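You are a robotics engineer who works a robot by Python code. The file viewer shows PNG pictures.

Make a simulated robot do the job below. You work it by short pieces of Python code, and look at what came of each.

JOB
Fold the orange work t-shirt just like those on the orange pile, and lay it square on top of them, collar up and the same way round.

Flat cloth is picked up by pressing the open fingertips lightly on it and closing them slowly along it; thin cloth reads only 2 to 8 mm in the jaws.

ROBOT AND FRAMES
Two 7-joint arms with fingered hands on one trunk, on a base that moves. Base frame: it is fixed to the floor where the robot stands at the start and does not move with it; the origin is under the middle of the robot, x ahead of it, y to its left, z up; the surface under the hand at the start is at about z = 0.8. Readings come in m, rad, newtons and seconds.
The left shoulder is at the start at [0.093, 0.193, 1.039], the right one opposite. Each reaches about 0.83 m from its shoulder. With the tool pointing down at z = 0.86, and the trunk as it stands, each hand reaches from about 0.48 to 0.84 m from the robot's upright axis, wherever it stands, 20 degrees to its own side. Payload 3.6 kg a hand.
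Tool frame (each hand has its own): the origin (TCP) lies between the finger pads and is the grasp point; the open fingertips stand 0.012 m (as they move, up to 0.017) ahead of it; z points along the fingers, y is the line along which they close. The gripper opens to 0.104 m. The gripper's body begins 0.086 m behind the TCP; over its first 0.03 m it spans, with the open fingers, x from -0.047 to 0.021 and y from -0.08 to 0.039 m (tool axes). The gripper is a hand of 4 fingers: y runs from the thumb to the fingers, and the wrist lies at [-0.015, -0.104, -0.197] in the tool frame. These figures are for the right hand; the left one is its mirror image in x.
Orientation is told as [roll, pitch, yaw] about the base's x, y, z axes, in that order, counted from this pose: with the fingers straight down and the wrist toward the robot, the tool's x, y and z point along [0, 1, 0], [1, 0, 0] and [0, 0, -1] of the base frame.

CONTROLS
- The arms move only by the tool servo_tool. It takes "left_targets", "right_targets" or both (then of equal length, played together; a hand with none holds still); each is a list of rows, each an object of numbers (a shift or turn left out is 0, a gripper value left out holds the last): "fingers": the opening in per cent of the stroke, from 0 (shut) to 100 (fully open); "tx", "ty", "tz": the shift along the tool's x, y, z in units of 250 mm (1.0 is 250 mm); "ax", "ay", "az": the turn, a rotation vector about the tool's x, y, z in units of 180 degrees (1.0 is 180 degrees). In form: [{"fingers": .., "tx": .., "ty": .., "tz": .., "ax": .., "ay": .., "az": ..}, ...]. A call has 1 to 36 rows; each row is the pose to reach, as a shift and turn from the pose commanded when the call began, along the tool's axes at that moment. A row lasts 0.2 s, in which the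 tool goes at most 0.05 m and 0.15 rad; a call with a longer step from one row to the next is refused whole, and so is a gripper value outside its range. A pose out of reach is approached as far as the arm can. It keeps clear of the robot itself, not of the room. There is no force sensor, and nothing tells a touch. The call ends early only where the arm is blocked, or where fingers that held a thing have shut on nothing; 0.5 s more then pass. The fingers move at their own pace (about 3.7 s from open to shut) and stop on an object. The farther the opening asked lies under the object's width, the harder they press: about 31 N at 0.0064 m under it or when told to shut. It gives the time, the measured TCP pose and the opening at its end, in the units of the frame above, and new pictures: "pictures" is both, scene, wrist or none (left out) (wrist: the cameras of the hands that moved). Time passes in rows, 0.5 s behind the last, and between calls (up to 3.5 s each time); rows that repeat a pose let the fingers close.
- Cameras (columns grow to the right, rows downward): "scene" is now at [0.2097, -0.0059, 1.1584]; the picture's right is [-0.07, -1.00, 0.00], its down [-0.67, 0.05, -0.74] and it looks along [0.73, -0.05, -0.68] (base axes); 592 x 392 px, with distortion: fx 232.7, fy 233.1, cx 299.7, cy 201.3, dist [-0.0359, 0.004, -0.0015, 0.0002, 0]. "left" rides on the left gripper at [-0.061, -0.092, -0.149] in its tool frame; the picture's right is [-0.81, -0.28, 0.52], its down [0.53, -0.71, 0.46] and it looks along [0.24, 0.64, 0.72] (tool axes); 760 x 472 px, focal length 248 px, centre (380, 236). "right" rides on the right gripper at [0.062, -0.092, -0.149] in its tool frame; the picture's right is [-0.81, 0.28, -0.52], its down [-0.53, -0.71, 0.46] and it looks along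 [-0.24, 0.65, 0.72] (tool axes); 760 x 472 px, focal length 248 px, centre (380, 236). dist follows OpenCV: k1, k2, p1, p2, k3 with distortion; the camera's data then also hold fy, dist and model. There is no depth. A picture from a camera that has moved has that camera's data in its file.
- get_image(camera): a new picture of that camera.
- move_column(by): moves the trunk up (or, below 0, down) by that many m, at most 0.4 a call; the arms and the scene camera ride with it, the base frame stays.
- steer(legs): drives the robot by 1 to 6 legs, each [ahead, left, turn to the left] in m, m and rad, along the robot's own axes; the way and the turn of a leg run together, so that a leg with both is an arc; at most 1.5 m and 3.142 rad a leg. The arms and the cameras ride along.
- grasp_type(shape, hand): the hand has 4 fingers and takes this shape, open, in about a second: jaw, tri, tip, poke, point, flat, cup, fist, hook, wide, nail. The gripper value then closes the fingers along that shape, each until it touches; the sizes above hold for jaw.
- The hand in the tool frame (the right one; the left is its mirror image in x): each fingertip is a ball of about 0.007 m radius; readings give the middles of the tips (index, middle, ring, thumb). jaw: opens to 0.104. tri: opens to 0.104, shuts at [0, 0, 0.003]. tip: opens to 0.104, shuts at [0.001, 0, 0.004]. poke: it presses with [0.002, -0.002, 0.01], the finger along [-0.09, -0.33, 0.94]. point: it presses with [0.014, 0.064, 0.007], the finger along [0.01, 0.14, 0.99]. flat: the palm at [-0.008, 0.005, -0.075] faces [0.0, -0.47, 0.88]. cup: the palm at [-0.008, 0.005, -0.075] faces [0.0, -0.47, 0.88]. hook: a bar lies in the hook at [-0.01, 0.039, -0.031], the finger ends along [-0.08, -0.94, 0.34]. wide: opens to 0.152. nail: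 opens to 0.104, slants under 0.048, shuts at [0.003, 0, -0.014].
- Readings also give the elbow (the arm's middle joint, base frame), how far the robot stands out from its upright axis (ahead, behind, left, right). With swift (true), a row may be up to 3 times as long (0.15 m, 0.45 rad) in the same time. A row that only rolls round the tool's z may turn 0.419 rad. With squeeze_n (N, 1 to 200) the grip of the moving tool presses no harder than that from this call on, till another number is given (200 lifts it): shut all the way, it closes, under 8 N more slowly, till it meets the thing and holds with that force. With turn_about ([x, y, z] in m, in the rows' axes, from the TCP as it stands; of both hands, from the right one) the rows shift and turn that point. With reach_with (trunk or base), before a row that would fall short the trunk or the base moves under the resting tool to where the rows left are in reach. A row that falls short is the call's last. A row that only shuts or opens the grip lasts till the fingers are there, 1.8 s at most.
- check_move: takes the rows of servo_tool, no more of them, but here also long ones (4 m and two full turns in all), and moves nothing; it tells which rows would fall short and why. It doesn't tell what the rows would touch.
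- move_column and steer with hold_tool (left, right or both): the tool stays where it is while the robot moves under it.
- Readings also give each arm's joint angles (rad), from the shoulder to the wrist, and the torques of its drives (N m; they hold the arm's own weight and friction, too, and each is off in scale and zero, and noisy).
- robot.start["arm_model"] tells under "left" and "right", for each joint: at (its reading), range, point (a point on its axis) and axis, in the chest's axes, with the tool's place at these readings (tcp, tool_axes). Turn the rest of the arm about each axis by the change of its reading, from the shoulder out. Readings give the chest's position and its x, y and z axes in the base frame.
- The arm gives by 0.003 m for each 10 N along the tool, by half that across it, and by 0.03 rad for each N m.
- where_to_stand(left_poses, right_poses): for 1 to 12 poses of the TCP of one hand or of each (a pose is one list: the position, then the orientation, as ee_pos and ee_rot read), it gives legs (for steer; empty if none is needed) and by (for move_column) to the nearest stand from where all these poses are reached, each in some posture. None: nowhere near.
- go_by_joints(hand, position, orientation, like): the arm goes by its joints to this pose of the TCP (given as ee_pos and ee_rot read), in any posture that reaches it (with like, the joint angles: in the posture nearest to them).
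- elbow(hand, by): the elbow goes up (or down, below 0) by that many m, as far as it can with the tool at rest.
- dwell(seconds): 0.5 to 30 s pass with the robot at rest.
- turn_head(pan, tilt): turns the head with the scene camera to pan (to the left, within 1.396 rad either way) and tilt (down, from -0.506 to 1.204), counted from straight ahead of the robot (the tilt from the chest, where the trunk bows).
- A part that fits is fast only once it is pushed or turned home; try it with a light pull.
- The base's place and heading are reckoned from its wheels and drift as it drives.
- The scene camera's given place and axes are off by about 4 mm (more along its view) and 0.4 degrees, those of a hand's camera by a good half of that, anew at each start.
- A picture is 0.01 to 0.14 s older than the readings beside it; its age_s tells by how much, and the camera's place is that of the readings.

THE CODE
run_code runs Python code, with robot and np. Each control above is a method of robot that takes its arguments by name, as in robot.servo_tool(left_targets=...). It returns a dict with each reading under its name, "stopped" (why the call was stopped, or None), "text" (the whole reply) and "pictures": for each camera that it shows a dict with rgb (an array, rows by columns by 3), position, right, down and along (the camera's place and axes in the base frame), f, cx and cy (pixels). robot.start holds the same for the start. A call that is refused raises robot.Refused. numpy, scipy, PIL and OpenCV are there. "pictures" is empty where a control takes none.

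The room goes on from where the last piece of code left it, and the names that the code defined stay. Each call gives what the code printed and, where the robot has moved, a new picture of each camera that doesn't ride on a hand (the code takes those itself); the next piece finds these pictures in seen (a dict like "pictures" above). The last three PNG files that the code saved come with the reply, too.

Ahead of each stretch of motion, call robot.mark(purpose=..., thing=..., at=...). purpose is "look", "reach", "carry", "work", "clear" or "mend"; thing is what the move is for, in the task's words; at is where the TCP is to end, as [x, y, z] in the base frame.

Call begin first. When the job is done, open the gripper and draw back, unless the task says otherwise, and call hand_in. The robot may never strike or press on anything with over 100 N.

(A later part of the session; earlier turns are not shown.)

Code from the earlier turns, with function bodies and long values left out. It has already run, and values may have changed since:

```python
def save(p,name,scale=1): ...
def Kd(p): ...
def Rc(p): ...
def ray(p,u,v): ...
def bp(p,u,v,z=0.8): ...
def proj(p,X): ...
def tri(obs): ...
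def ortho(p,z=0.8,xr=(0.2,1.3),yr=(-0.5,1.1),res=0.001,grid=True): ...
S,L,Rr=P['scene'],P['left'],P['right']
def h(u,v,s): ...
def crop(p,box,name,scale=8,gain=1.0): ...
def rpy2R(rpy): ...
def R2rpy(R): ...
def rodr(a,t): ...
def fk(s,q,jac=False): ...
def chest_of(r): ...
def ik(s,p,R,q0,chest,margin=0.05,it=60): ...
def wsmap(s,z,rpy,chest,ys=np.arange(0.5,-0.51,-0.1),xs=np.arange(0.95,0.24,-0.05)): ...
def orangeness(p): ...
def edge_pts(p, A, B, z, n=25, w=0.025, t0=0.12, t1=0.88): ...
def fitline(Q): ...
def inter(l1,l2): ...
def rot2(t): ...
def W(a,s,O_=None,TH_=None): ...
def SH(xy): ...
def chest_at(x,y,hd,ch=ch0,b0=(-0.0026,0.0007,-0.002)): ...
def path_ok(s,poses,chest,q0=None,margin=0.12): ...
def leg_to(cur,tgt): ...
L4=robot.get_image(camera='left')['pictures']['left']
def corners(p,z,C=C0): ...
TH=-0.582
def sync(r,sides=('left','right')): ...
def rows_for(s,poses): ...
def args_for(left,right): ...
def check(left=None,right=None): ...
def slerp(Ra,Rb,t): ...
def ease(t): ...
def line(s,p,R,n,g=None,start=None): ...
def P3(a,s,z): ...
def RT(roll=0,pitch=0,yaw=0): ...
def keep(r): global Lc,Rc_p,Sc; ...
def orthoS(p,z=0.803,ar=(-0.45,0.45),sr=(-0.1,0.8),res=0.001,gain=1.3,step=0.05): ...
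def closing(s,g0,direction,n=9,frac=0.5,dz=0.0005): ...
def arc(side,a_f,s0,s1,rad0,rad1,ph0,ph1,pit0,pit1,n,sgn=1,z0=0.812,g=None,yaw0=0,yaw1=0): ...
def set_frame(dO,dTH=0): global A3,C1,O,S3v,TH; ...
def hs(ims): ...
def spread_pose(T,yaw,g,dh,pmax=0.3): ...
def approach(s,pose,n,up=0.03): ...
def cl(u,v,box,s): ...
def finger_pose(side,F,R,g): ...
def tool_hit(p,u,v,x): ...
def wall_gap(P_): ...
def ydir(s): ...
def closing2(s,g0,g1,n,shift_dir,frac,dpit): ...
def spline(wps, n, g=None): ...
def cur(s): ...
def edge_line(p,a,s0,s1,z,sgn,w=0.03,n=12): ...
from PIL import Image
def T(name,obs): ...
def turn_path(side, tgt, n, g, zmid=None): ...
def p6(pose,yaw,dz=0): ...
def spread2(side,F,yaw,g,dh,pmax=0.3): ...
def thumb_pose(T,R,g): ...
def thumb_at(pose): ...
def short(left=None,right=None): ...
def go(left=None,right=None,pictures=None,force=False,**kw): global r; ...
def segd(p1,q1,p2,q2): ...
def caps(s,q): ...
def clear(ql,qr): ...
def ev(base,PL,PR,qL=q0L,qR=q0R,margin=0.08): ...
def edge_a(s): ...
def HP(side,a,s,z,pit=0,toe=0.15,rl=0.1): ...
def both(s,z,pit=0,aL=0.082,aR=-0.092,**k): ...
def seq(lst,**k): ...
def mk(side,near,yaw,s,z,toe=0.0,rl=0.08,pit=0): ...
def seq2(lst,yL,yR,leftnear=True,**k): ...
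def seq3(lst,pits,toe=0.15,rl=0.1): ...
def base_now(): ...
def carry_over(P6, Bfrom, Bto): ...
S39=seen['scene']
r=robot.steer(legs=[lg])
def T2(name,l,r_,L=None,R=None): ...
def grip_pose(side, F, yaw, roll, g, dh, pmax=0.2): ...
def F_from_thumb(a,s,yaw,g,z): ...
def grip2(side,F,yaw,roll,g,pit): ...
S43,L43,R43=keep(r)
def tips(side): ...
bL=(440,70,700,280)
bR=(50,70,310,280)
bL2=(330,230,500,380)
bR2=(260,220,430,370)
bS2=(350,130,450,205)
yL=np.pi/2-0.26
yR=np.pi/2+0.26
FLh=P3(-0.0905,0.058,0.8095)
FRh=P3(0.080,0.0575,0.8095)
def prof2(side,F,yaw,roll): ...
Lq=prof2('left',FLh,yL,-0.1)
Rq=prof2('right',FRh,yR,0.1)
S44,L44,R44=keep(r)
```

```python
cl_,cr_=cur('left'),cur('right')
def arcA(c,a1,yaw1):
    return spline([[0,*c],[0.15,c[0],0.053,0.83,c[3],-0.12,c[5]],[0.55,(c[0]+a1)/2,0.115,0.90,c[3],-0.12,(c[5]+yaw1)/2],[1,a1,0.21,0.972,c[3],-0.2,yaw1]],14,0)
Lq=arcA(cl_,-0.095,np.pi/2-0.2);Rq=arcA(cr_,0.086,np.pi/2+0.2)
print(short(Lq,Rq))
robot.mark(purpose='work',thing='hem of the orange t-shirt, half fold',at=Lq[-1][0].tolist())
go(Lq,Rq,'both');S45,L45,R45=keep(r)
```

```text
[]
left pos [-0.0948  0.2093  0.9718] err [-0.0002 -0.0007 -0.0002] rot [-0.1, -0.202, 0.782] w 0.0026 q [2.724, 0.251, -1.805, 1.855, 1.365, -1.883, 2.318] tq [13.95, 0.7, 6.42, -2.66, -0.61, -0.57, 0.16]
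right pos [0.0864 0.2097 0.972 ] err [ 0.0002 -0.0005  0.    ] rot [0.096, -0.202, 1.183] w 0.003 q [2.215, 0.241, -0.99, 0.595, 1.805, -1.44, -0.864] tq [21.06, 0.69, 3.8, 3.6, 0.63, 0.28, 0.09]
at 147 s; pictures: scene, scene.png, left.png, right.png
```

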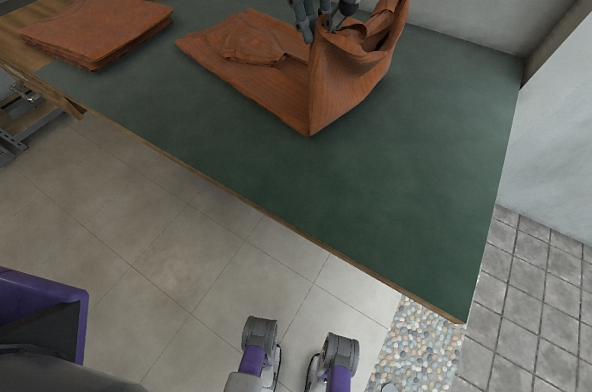

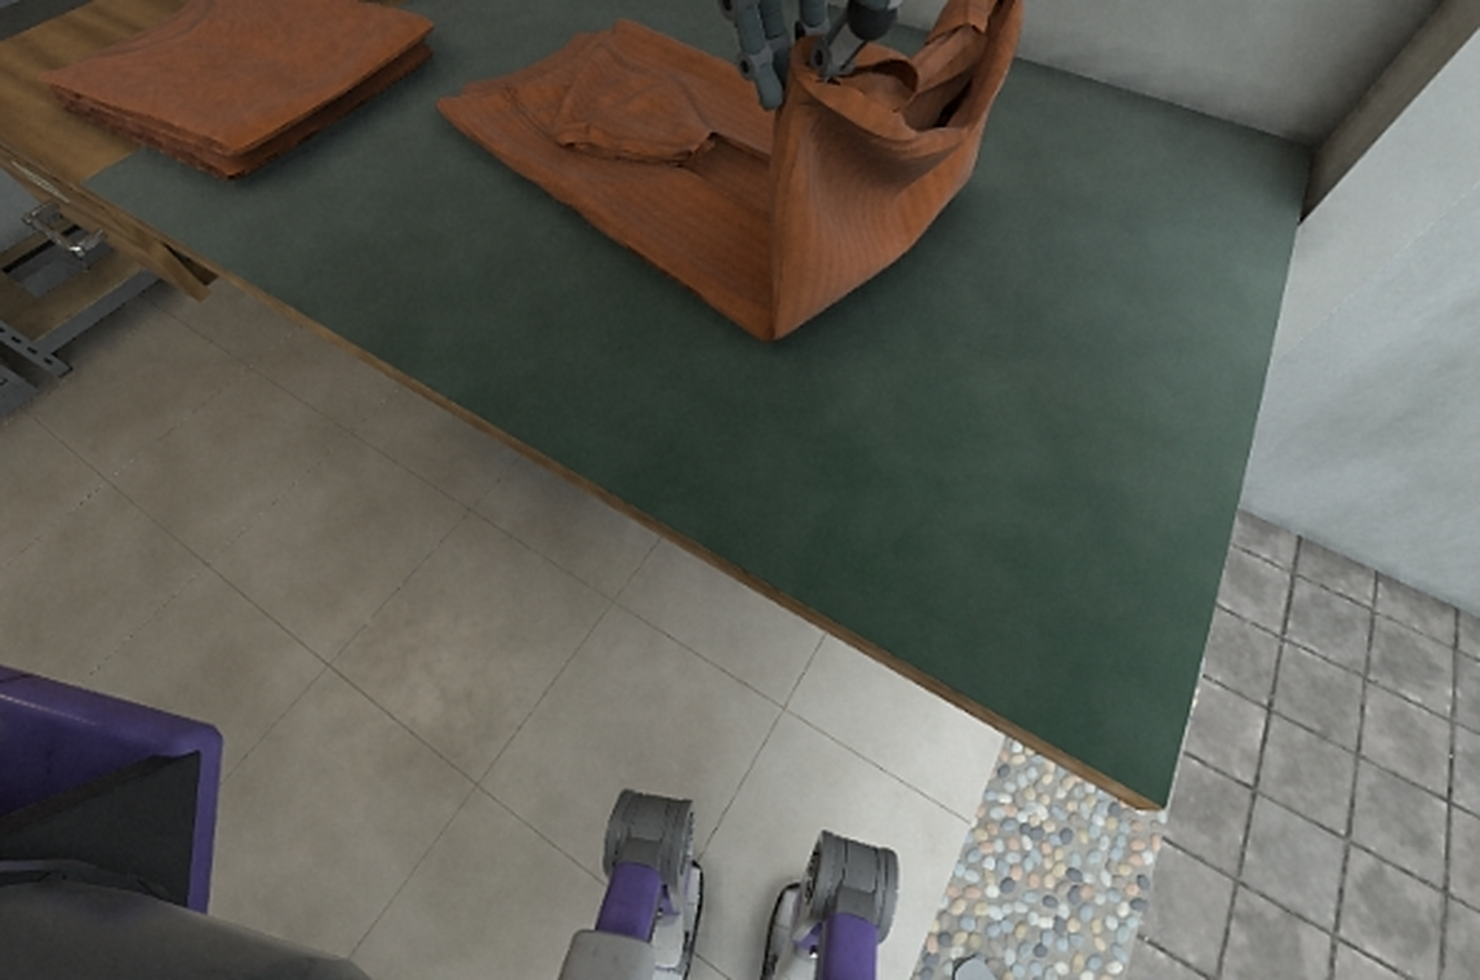

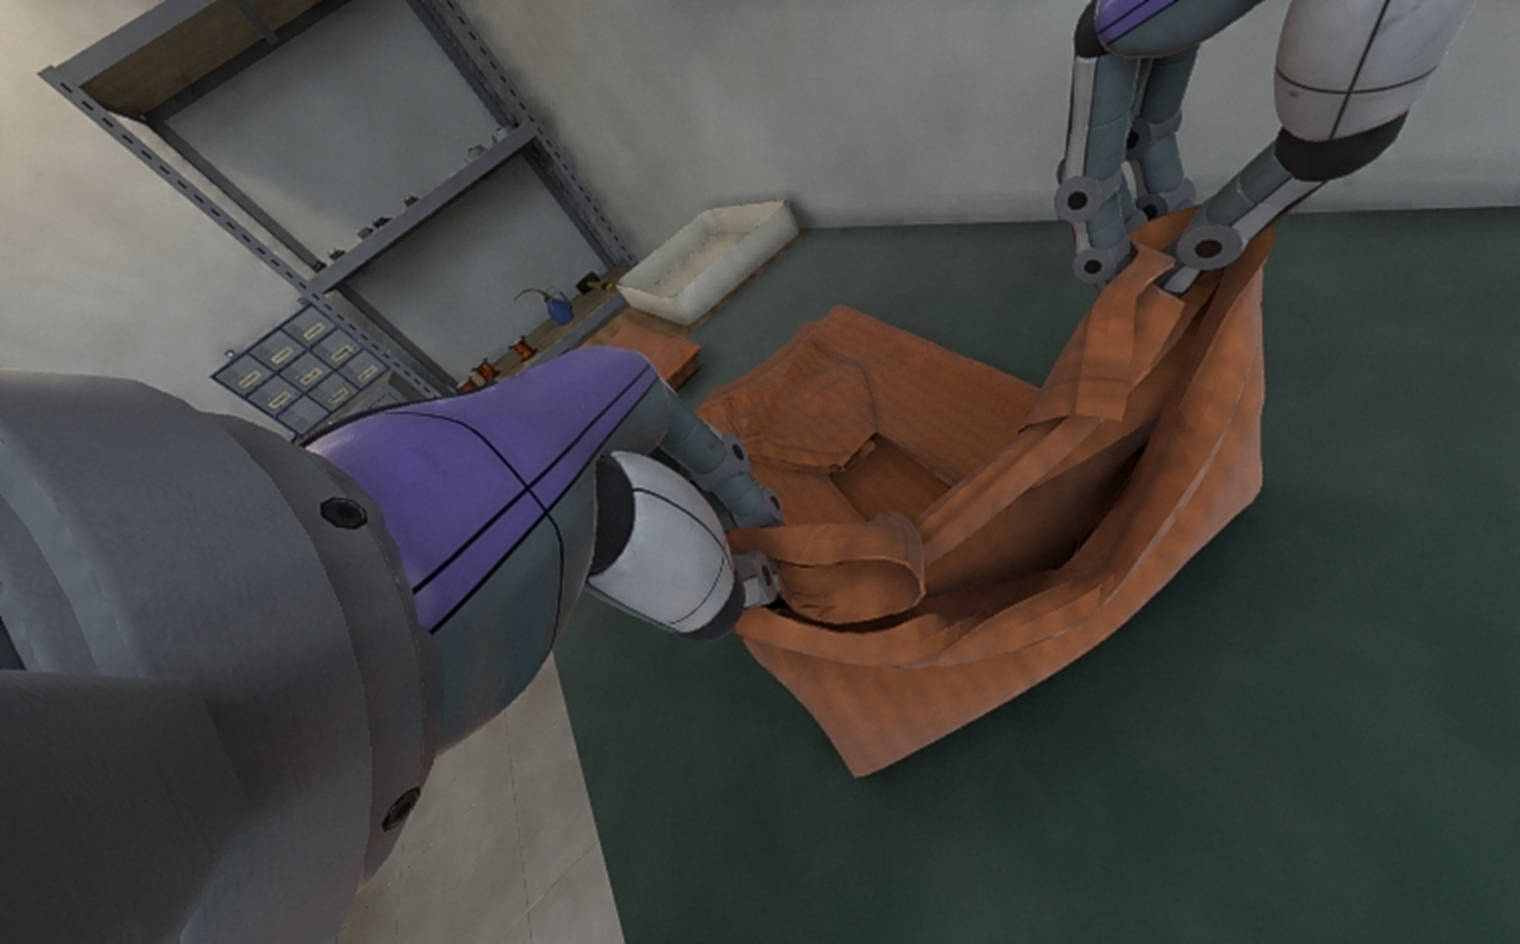

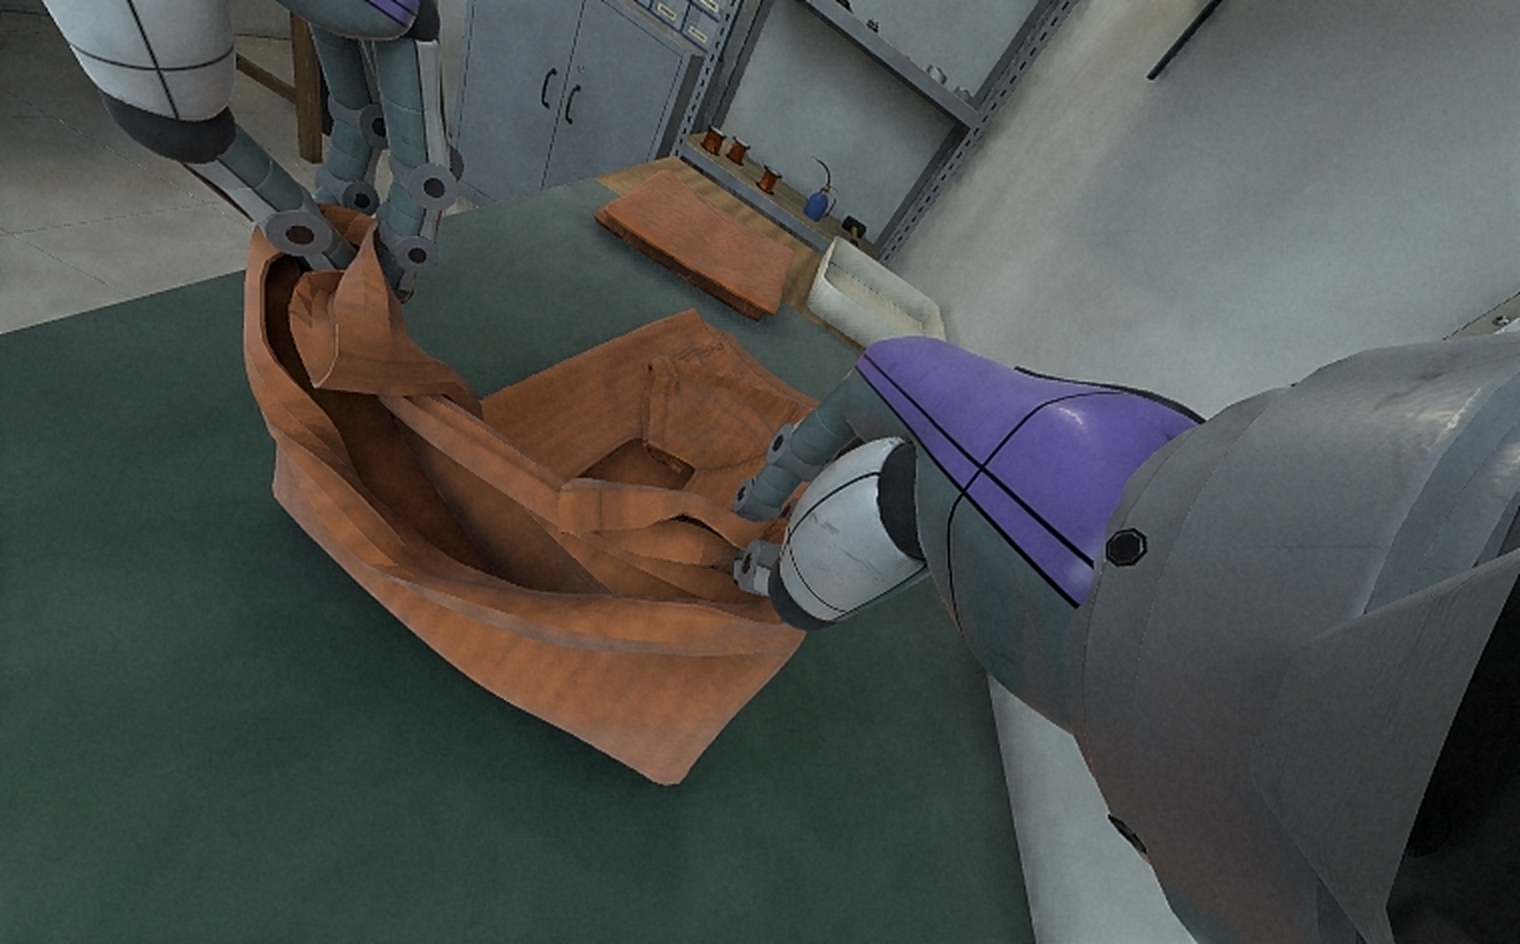

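```python
Bn=base_now();lg=leg_to(Bn,Bn+[0,0.31,0]);print(lg)
robot.mark(purpose='work',thing='hem of the orange t-shirt, half fold',at=P3(-0.095,0.52,0.972).tolist())
r=robot.steer(legs=[lg]);sync(r);print(r['stopped'],base_now(),np.round(cur('left'),4),np.round(cur('right'),4),r['left_grip_width'],r['right_grip_width'])
S46,L46,R46=keep(r)
```

```text
[0.15537603144887732, 0.2682504219031118, 0.0]
None [-0.5303  0.217   0.527 ] [-0.0946  0.5203  0.9721 -0.099  -0.202   1.363 ] [ 0.0863  0.5189  0.9726  0.096  -0.203   1.764 ] 0.0026 0.003
at 150 s; pictures: scene, scene.png, left.png, right.png
```

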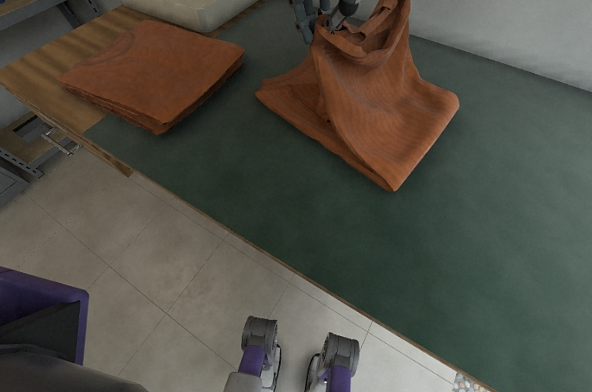

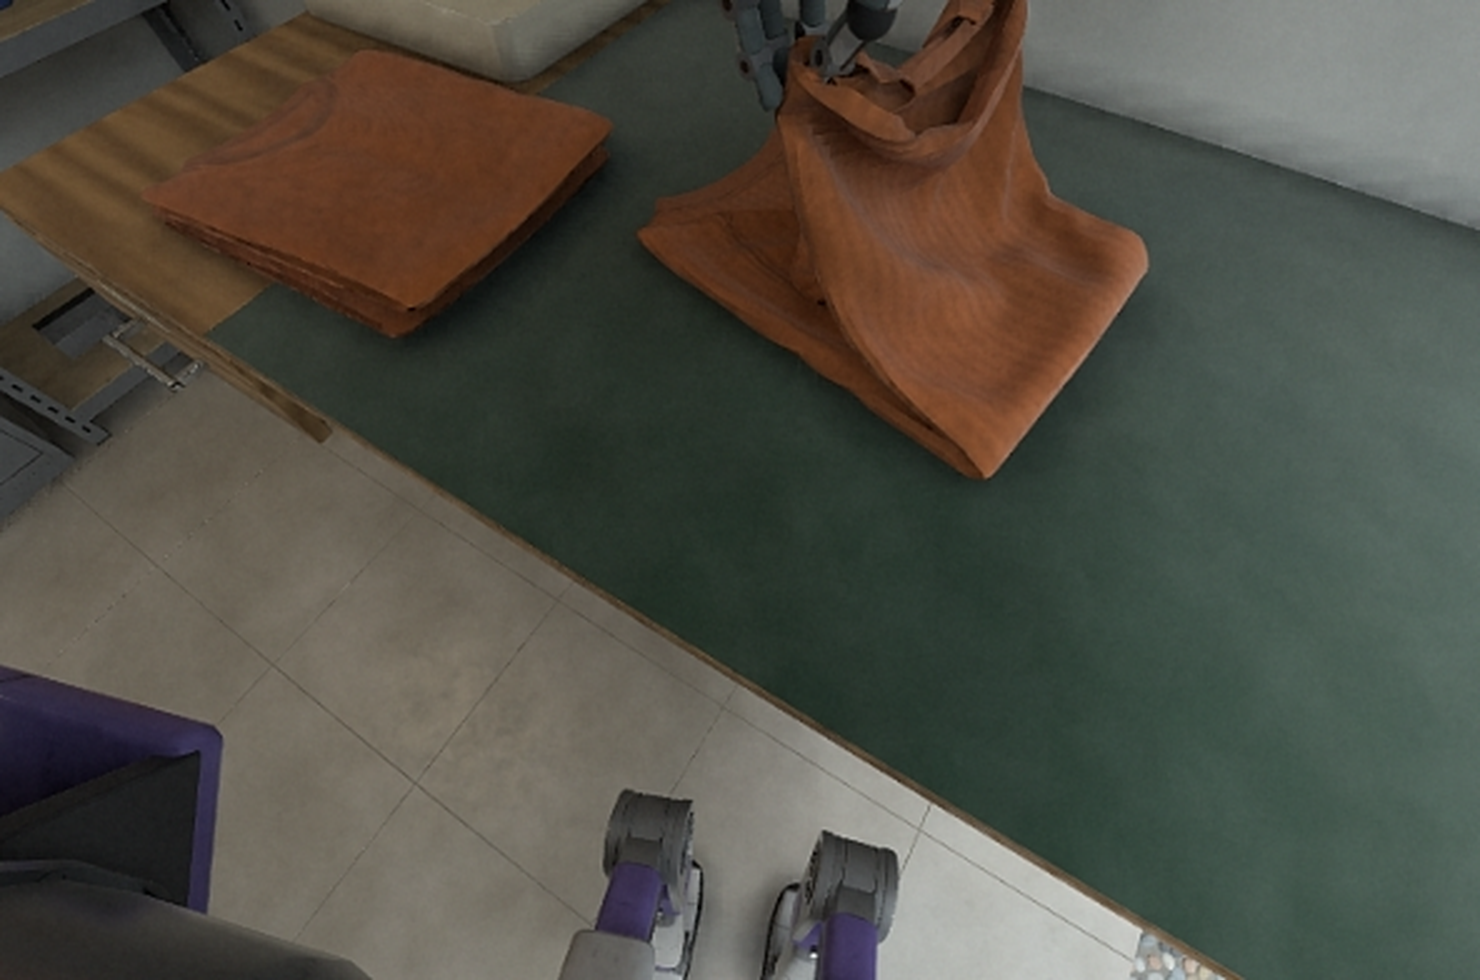

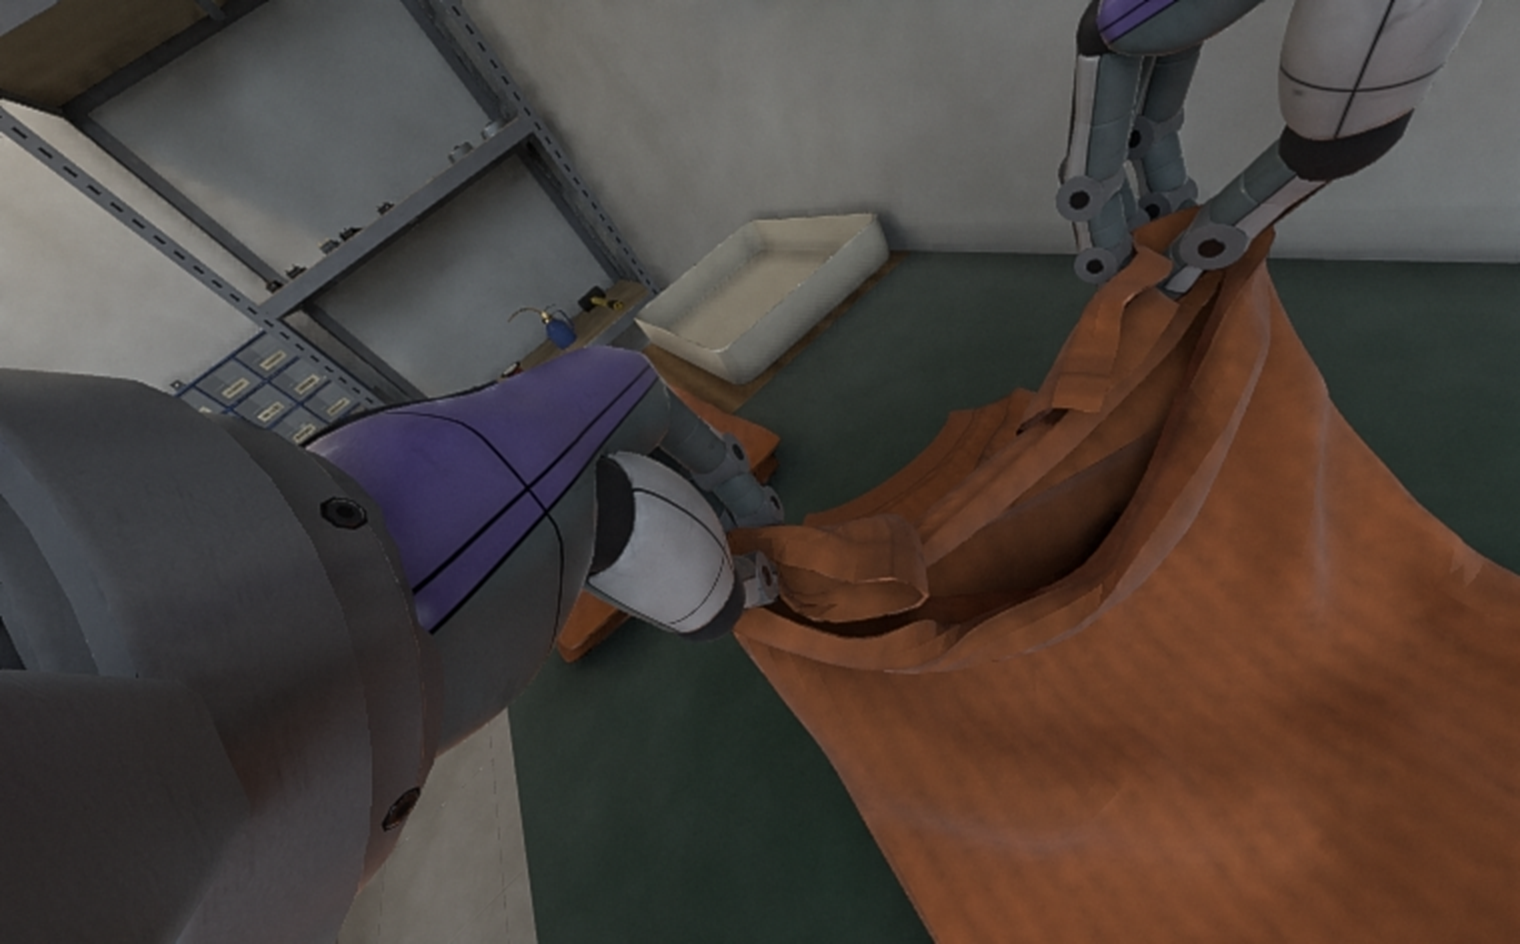

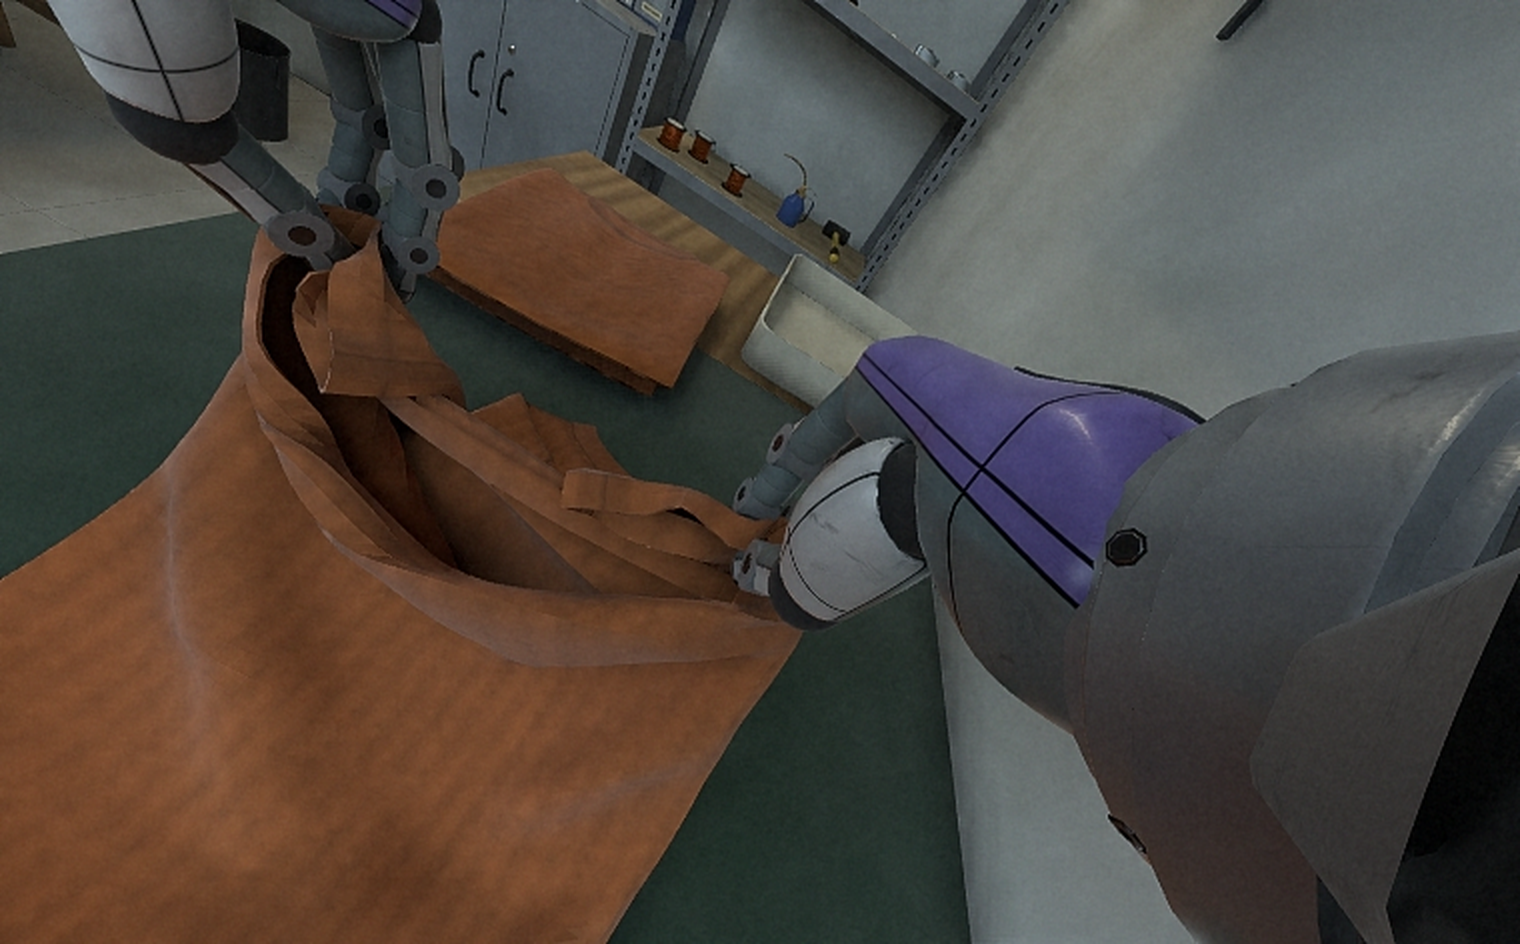

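```python
def B(p,uv,z,sc=2.5): return SH(bp(p,*h(*uv,sc),z)).round(4).tolist()
for nm,uv40,uv46,z in[('near shoulder',(438,103),(638,234),0.808),('pile far fold top',(434,24),(614,123),0.832),('pile near bottom',(232,178),(395,338),0.802),('pile near shoulder',(38,78),(143,196),0.832)]:
    print(nm,B(S45,uv40,z),B(S46,uv46,z))
print('near shoulder S39',B(S39,(180,462),0.808),'neck',B(S39,(191,410),0.805),B(S39,(289,262),0.805))
print('fold near',B(S46,(985,480),0.806),'fold far',B(S46,(1147,262),0.815),B(S46,(1137,235),0.83))
print('far neck L',B(L46,(950,411),0.805,2),'near neck R',B(R46,(595,425),0.805,2),'near shoulder R',B(R46,(520,394),0.81,2))
Image.fromarray(orthoS(S46,0.81,(-0.5,0.2),(0.25,1.2),0.0007,1.5)).save('c.png')
crop(S46,(40,5,260,150),'a.png',6,1.7)
```

```text
near shoulder [-0.1098, 0.6842] [-0.1126, 0.6819]
pile far fold top [-0.0399, 0.7807] [-0.0385, 0.788]
pile near bottom [-0.3121, 0.7413] [-0.3159, 0.7432]
pile near shoulder [-0.3802, 1.0256] [-0.3782, 1.0272]
near shoulder S39 [-0.1247, 0.6898] neck [-0.0799, 0.7101] [0.0767, 0.7099]
fold near [-0.1283, 0.334] fold far [0.1365, 0.3393] [0.1382, 0.3578]
far neck L [0.0839, 0.6998] near neck R [-0.0665, 0.7058] near shoulder R [-0.1224, 0.6782]
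at 150 s; pictures: c.png, a.png
```

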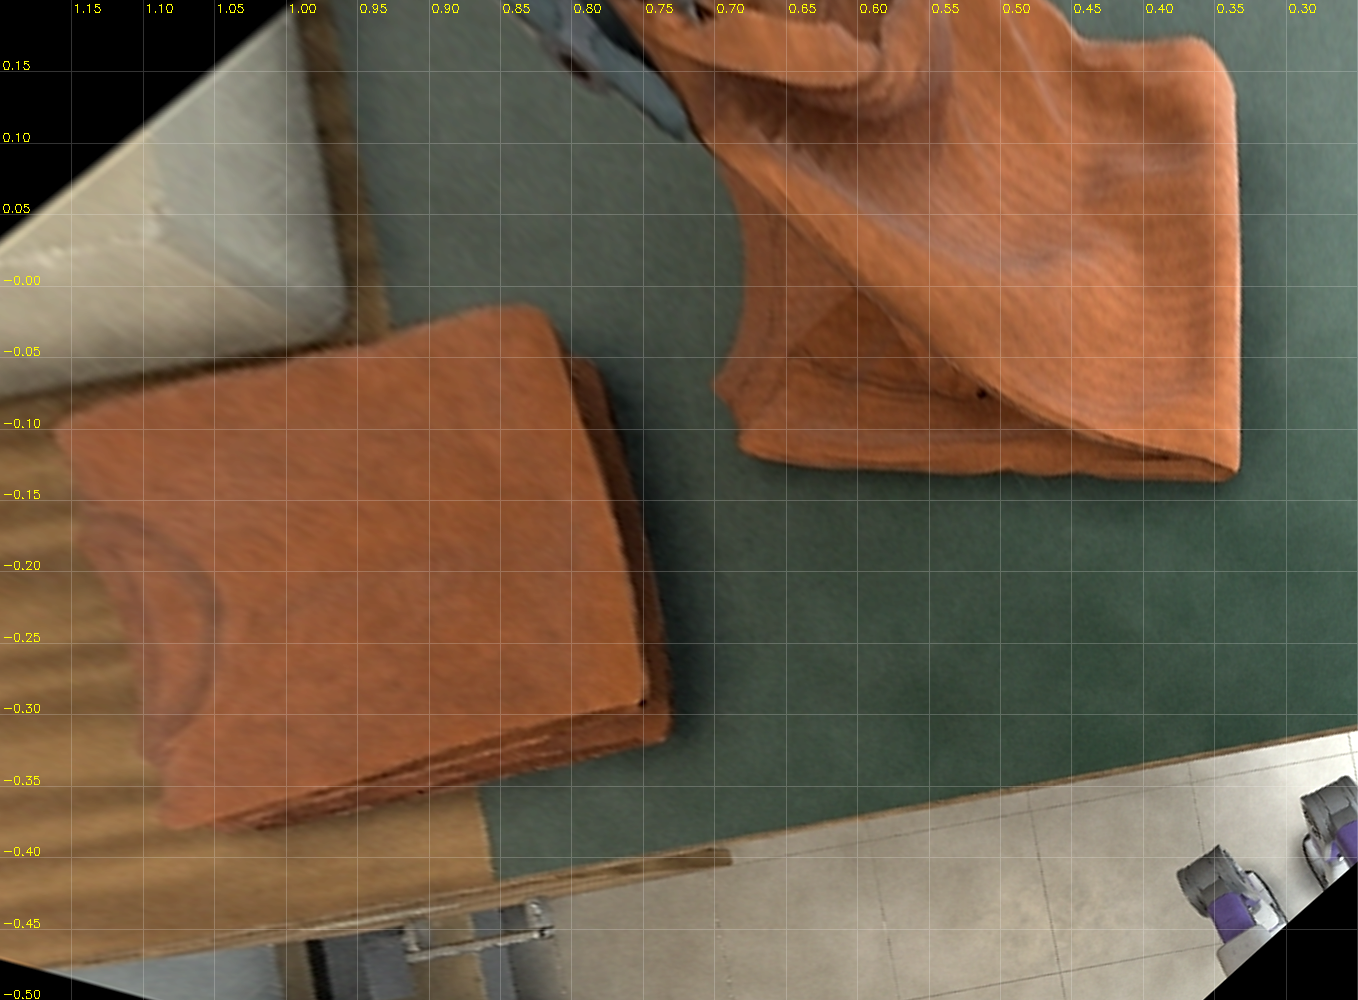

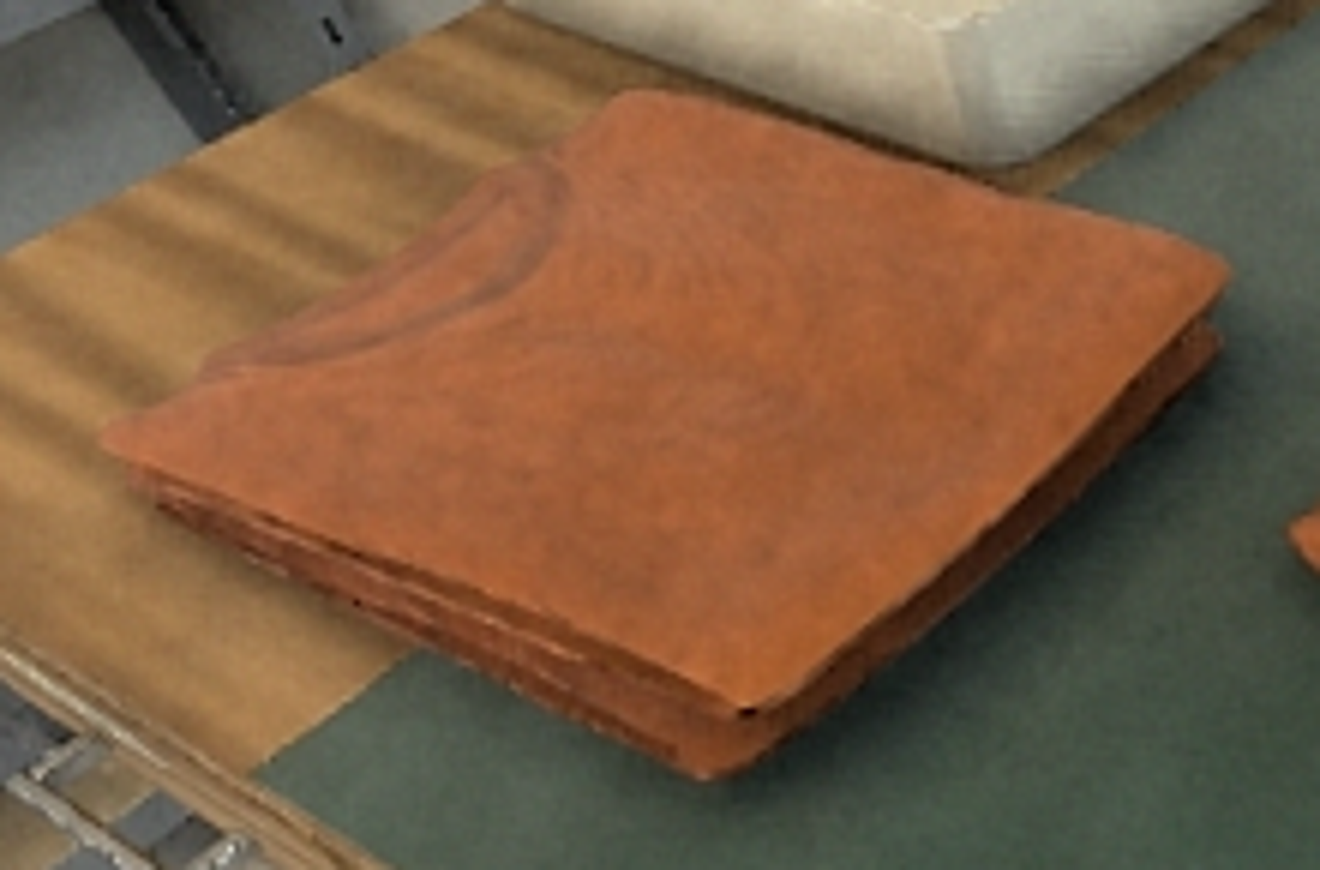

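```python
bP=(40,5,260,150)
crop(R46,(205,70,385,210),'b.png',8,1.8)
crop(R45,(285,70,415,170),'c.png',10,1.8)
crop(S45,(5,0,185,80),'a.png',8,1.8)
```

```text
at 150 s; pictures: b.png, c.png, a.png
```

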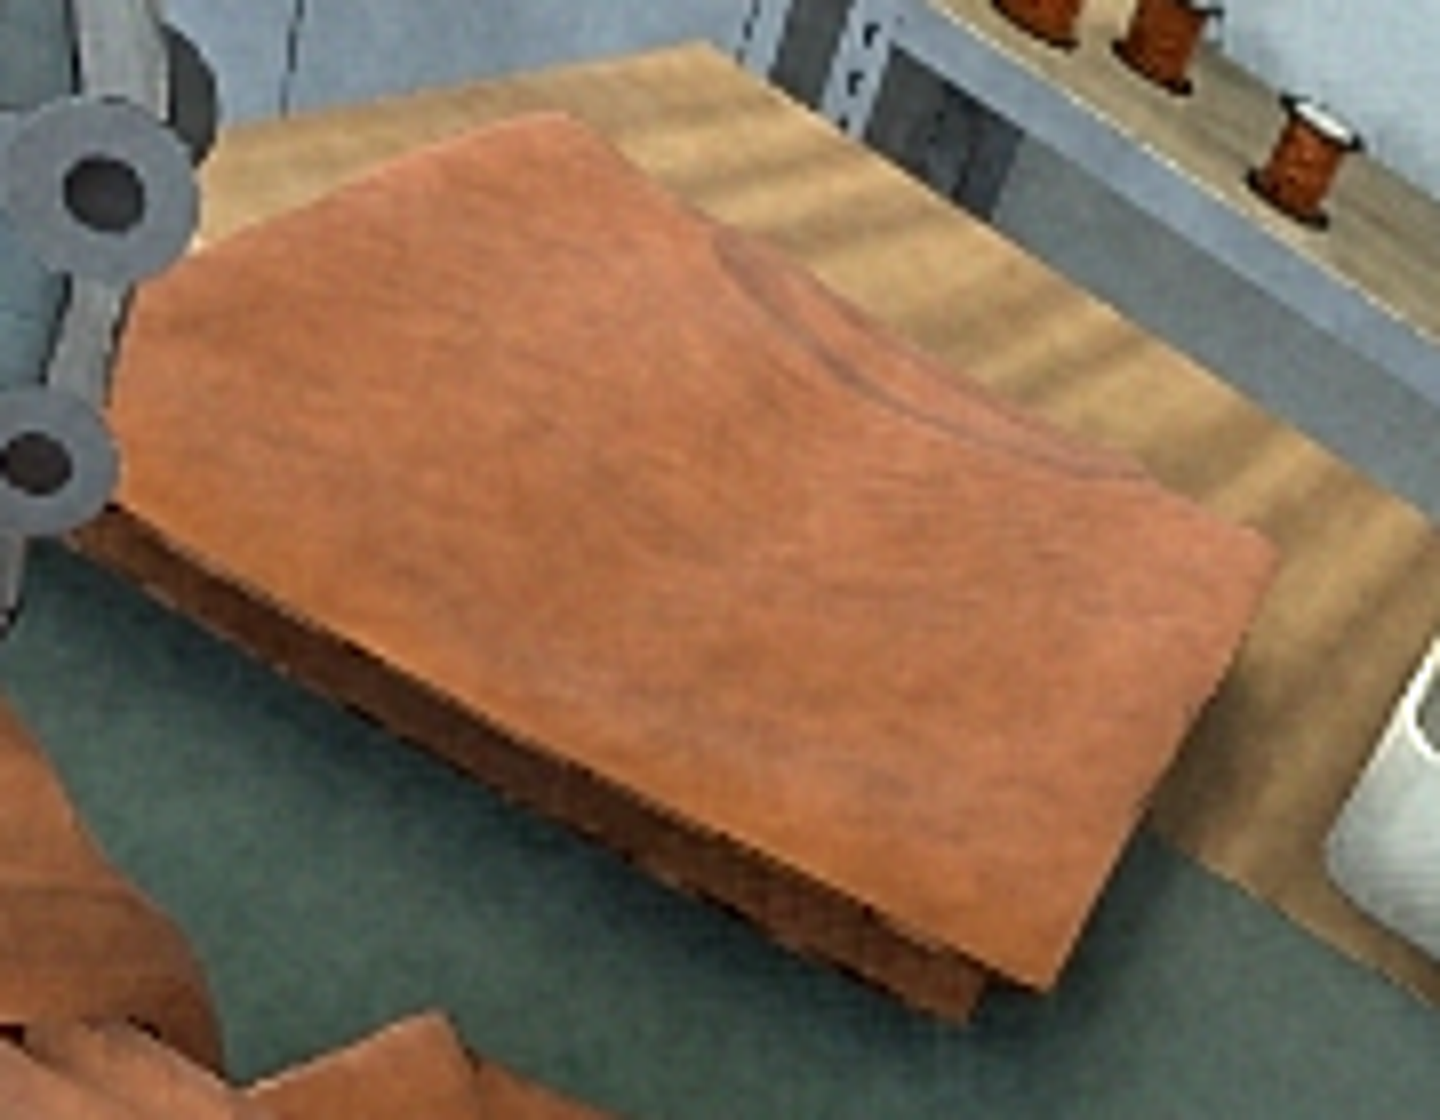

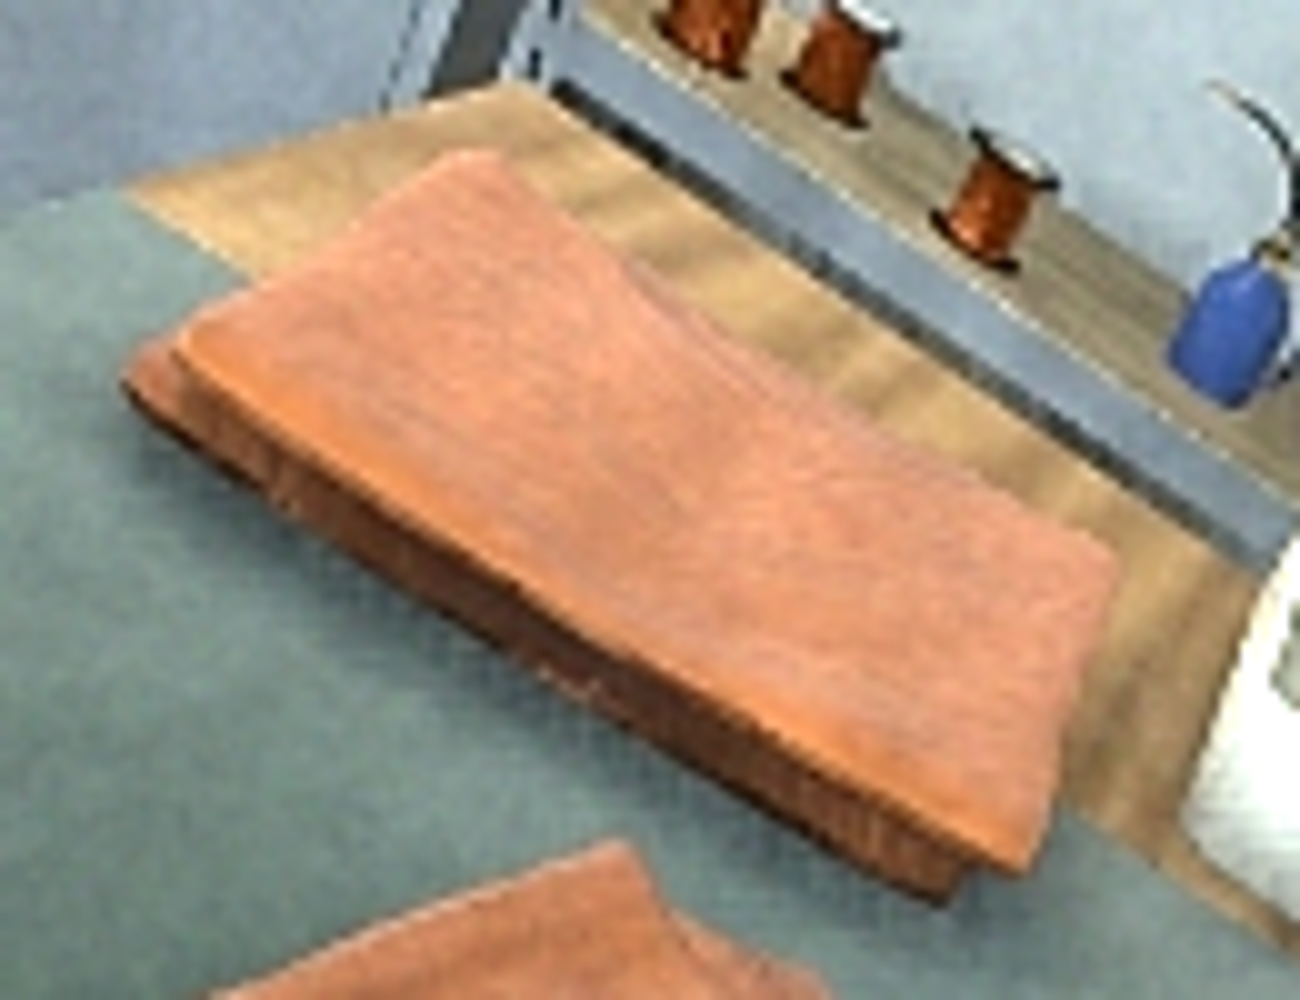

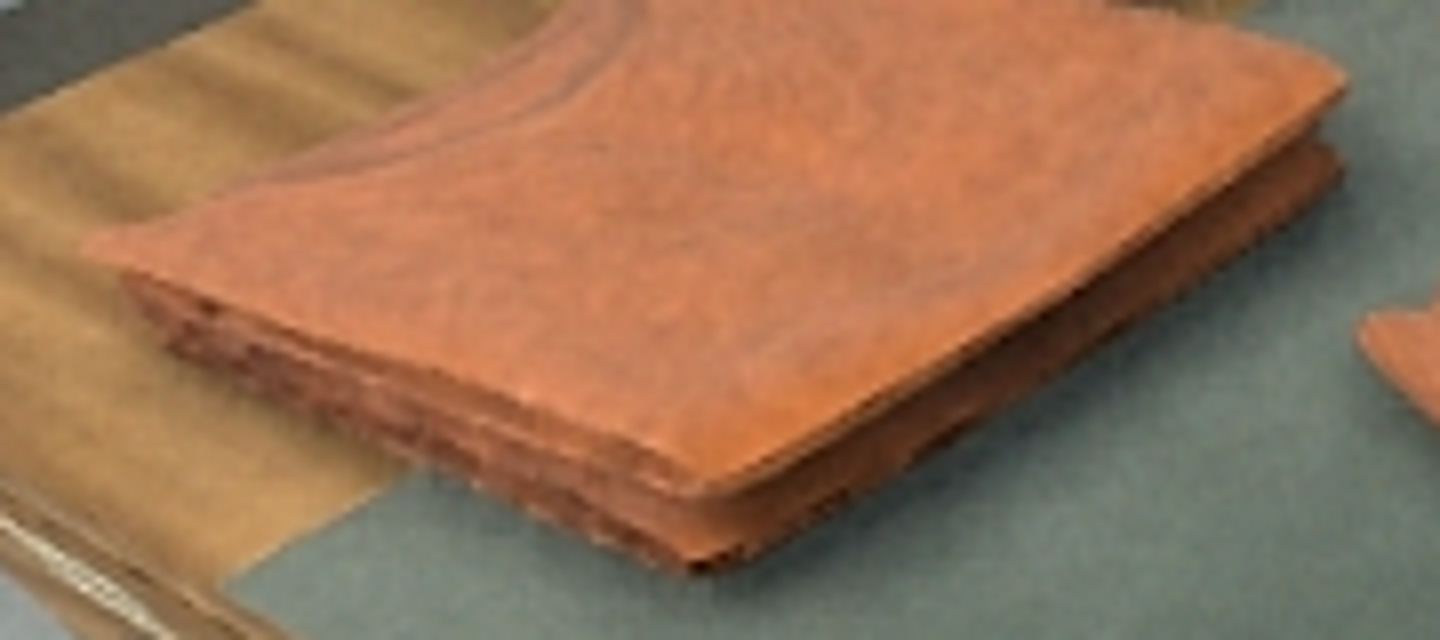

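```python
bq=(205,70,385,210);bq5=(285,70,415,170);bs5=(5,0,185,80)
P_ns=T('near shoulder',[(S46,*cl(100,440,bP,6)),(R46,*cl(562,113,bq,8))])
P_fs=T('far shoulder',[(S46,*cl(630,92,bP,6)),(R46,*cl(1275,545,bq,8))])
P_ff=T('far fold',[(S46,*cl(1233,268,bP,6)),(R46,*cl(1045,992,bq,8))])
P_nf=T('near fold',[(S45,*cl(705,490,bs5,8)),(R45,*cl(172,352,bq5,10))])
T('far fold 45',[(S45,*cl(1350,82,bs5,8)),(R45,*cl(1028,872,bq5,10))])
T('near sh 45',[(S45,*cl(82,245,bs5,8)),(R45,*cl(490,150,bq5,10))])
T('far fold low',[(S46,*cl(1222,342,bP,6)),(R46,*cl(962,1020,bq,8))])
T('near fold low',[(S45,*cl(695,565,bs5,8)),(R45,*cl(120,380,bq5,10))])
T('near neck',[(S46,*cl(207,360,bP,6)),(R46,*cl(730,225,bq,8))])
T('far neck',[(S46,*cl(492,170,bP,6)),(R46,*cl(1130,460,bq,8))])
T('own near shoulder',[(S46,*h(638,234,2.5)),(R46,*cl(440,1015,bq,8))])
T('own near neck',[(S46,*h(658,199,2.5)),(R46,*h(595,425,2))])
print(np.linalg.norm((P_fs-P_ff)[:2]),np.linalg.norm((P_ns-P_nf)[:2]),np.linalg.norm((P_fs-P_ns)[:2]),np.linalg.norm((P_ff-P_nf)[:2]))
```

```text
near shoulder [-0.3788  1.0114  0.8384] [0.0011 0.0011]
far shoulder [-0.1249  1.0823  0.8378] [0.0018 0.0018]
far fold [-0.0429  0.7817  0.8332] [0.002 0.002]
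near fold [-0.3008  0.7087  0.8323] [0.0016 0.0016]
far fold 45 [-0.0438  0.7724  0.833 ] [0.0012 0.0012]
near sh 45 [-0.379   1.      0.8389] [0.002 0.002]
far fold low [-0.0573  0.7788  0.8129] [0.0012 0.0012]
near fold low [-0.3153  0.7132  0.815 ] [0.0017 0.0017]
near neck [-0.3316  1.0433  0.8304] [0.003 0.003]
far neck [-0.1901  1.0952  0.8267] [0.0026 0.0026]
own near shoulder [-0.1192  0.6728  0.8161] [0.0001 0.0001]
own near neck [-0.0662  0.7054  0.8059] [0.0004 0.0004]
0.3115841471653276 0.31261621757518027 0.2636847421990472 0.26806326773210887
at 150 s; pictures: none, as the robot has not moved
```

```python
ax=np.r_[rot2(TH)@[-0.257,0.966],0];out=[]
for k,v in list(globals().items()):
    if isinstance(v,dict) and 'rgb' in v and 'position' in v:
        d=P_ns-np.array(v['position']);dist=np.linalg.norm(d)
        if d@np.array(v['along'])<=0.05: continue
        uv=proj(v,P_ns[None])[0];H,Wd=v['rgb'].shape[:2]
        if 0<uv[0]<Wd and 0<uv[1]<H: out.append((round(float(d@ax/dist),2),round(dist,2),k,uv.round(0).tolist()))
for o in sorted(out)[:25]: print(o)
```

```text
(0.74, np.float64(0.69), 'L4', [248.0, 454.0])
(0.85, np.float64(0.91), 'L', [236.0, 292.0])
(0.88, np.float64(0.81), 'R46', [275.0, 83.0])
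(0.88, np.float64(0.81), 'Rc_p', [275.0, 83.0])
(0.89, np.float64(0.75), 'S46', [57.0, 78.0])
(0.89, np.float64(0.75), 'Sc', [57.0, 78.0])
(0.9, np.float64(1.08), 'S2', [229.0, 150.0])
(0.91, np.float64(0.74), 'L46', [253.0, 256.0])
(0.91, np.float64(0.74), 'Lc', [253.0, 256.0])
(0.91, np.float64(1.1), 'S3', [57.0, 5.0])
(0.93, np.float64(1.04), 'S40', [14.0, 30.0])
(0.93, np.float64(1.04), 'S41', [15.0, 29.0])
(0.93, np.float64(1.04), 'S43', [14.0, 30.0])
(0.93, np.float64(1.04), 'S45', [15.0, 30.0])
(0.93, np.float64(1.04), 'p', [14.0, 30.0])
(0.93, np.float64(1.05), 'S42', [15.0, 30.0])
(0.93, np.float64(1.05), 'S44', [15.0, 30.0])
(0.95, np.float64(1.06), 'R45', [335.0, 84.0])
(0.96, np.float64(1.01), 'L45', [259.0, 208.0])
(0.98, np.float64(1.14), 'L40', [206.0, 130.0])
(0.99, np.float64(1.11), 'L43', [148.0, 71.0])
(0.99, np.float64(1.13), 'L44', [204.0, 162.0])
(0.99, np.float64(1.14), 'L41', [210.0, 123.0])
(0.99, np.float64(1.14), 'L42', [227.0, 143.0])
(0.99, np.float64(1.17), 'R42', [368.0, 17.0])
at 150 s; pictures: none, as the robot has not moved
```

```python
acc=np.mean([np.asarray(robot.get_image(camera='scene')['pictures']['scene']['rgb']).astype(float) for i in range(6)],0)
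Sm=dict(S46);Sm['rgb']=acc
crop(Sm,(45,55,175,145),'a.png',11,2.2)
crop(L4,(200,330,400,472),'b.png',7,2.0)
crop(L,(200,230,340,340),'c.png',9,2.0)
```

```text
at 153 s; pictures: a.png, b.png, c.png
```

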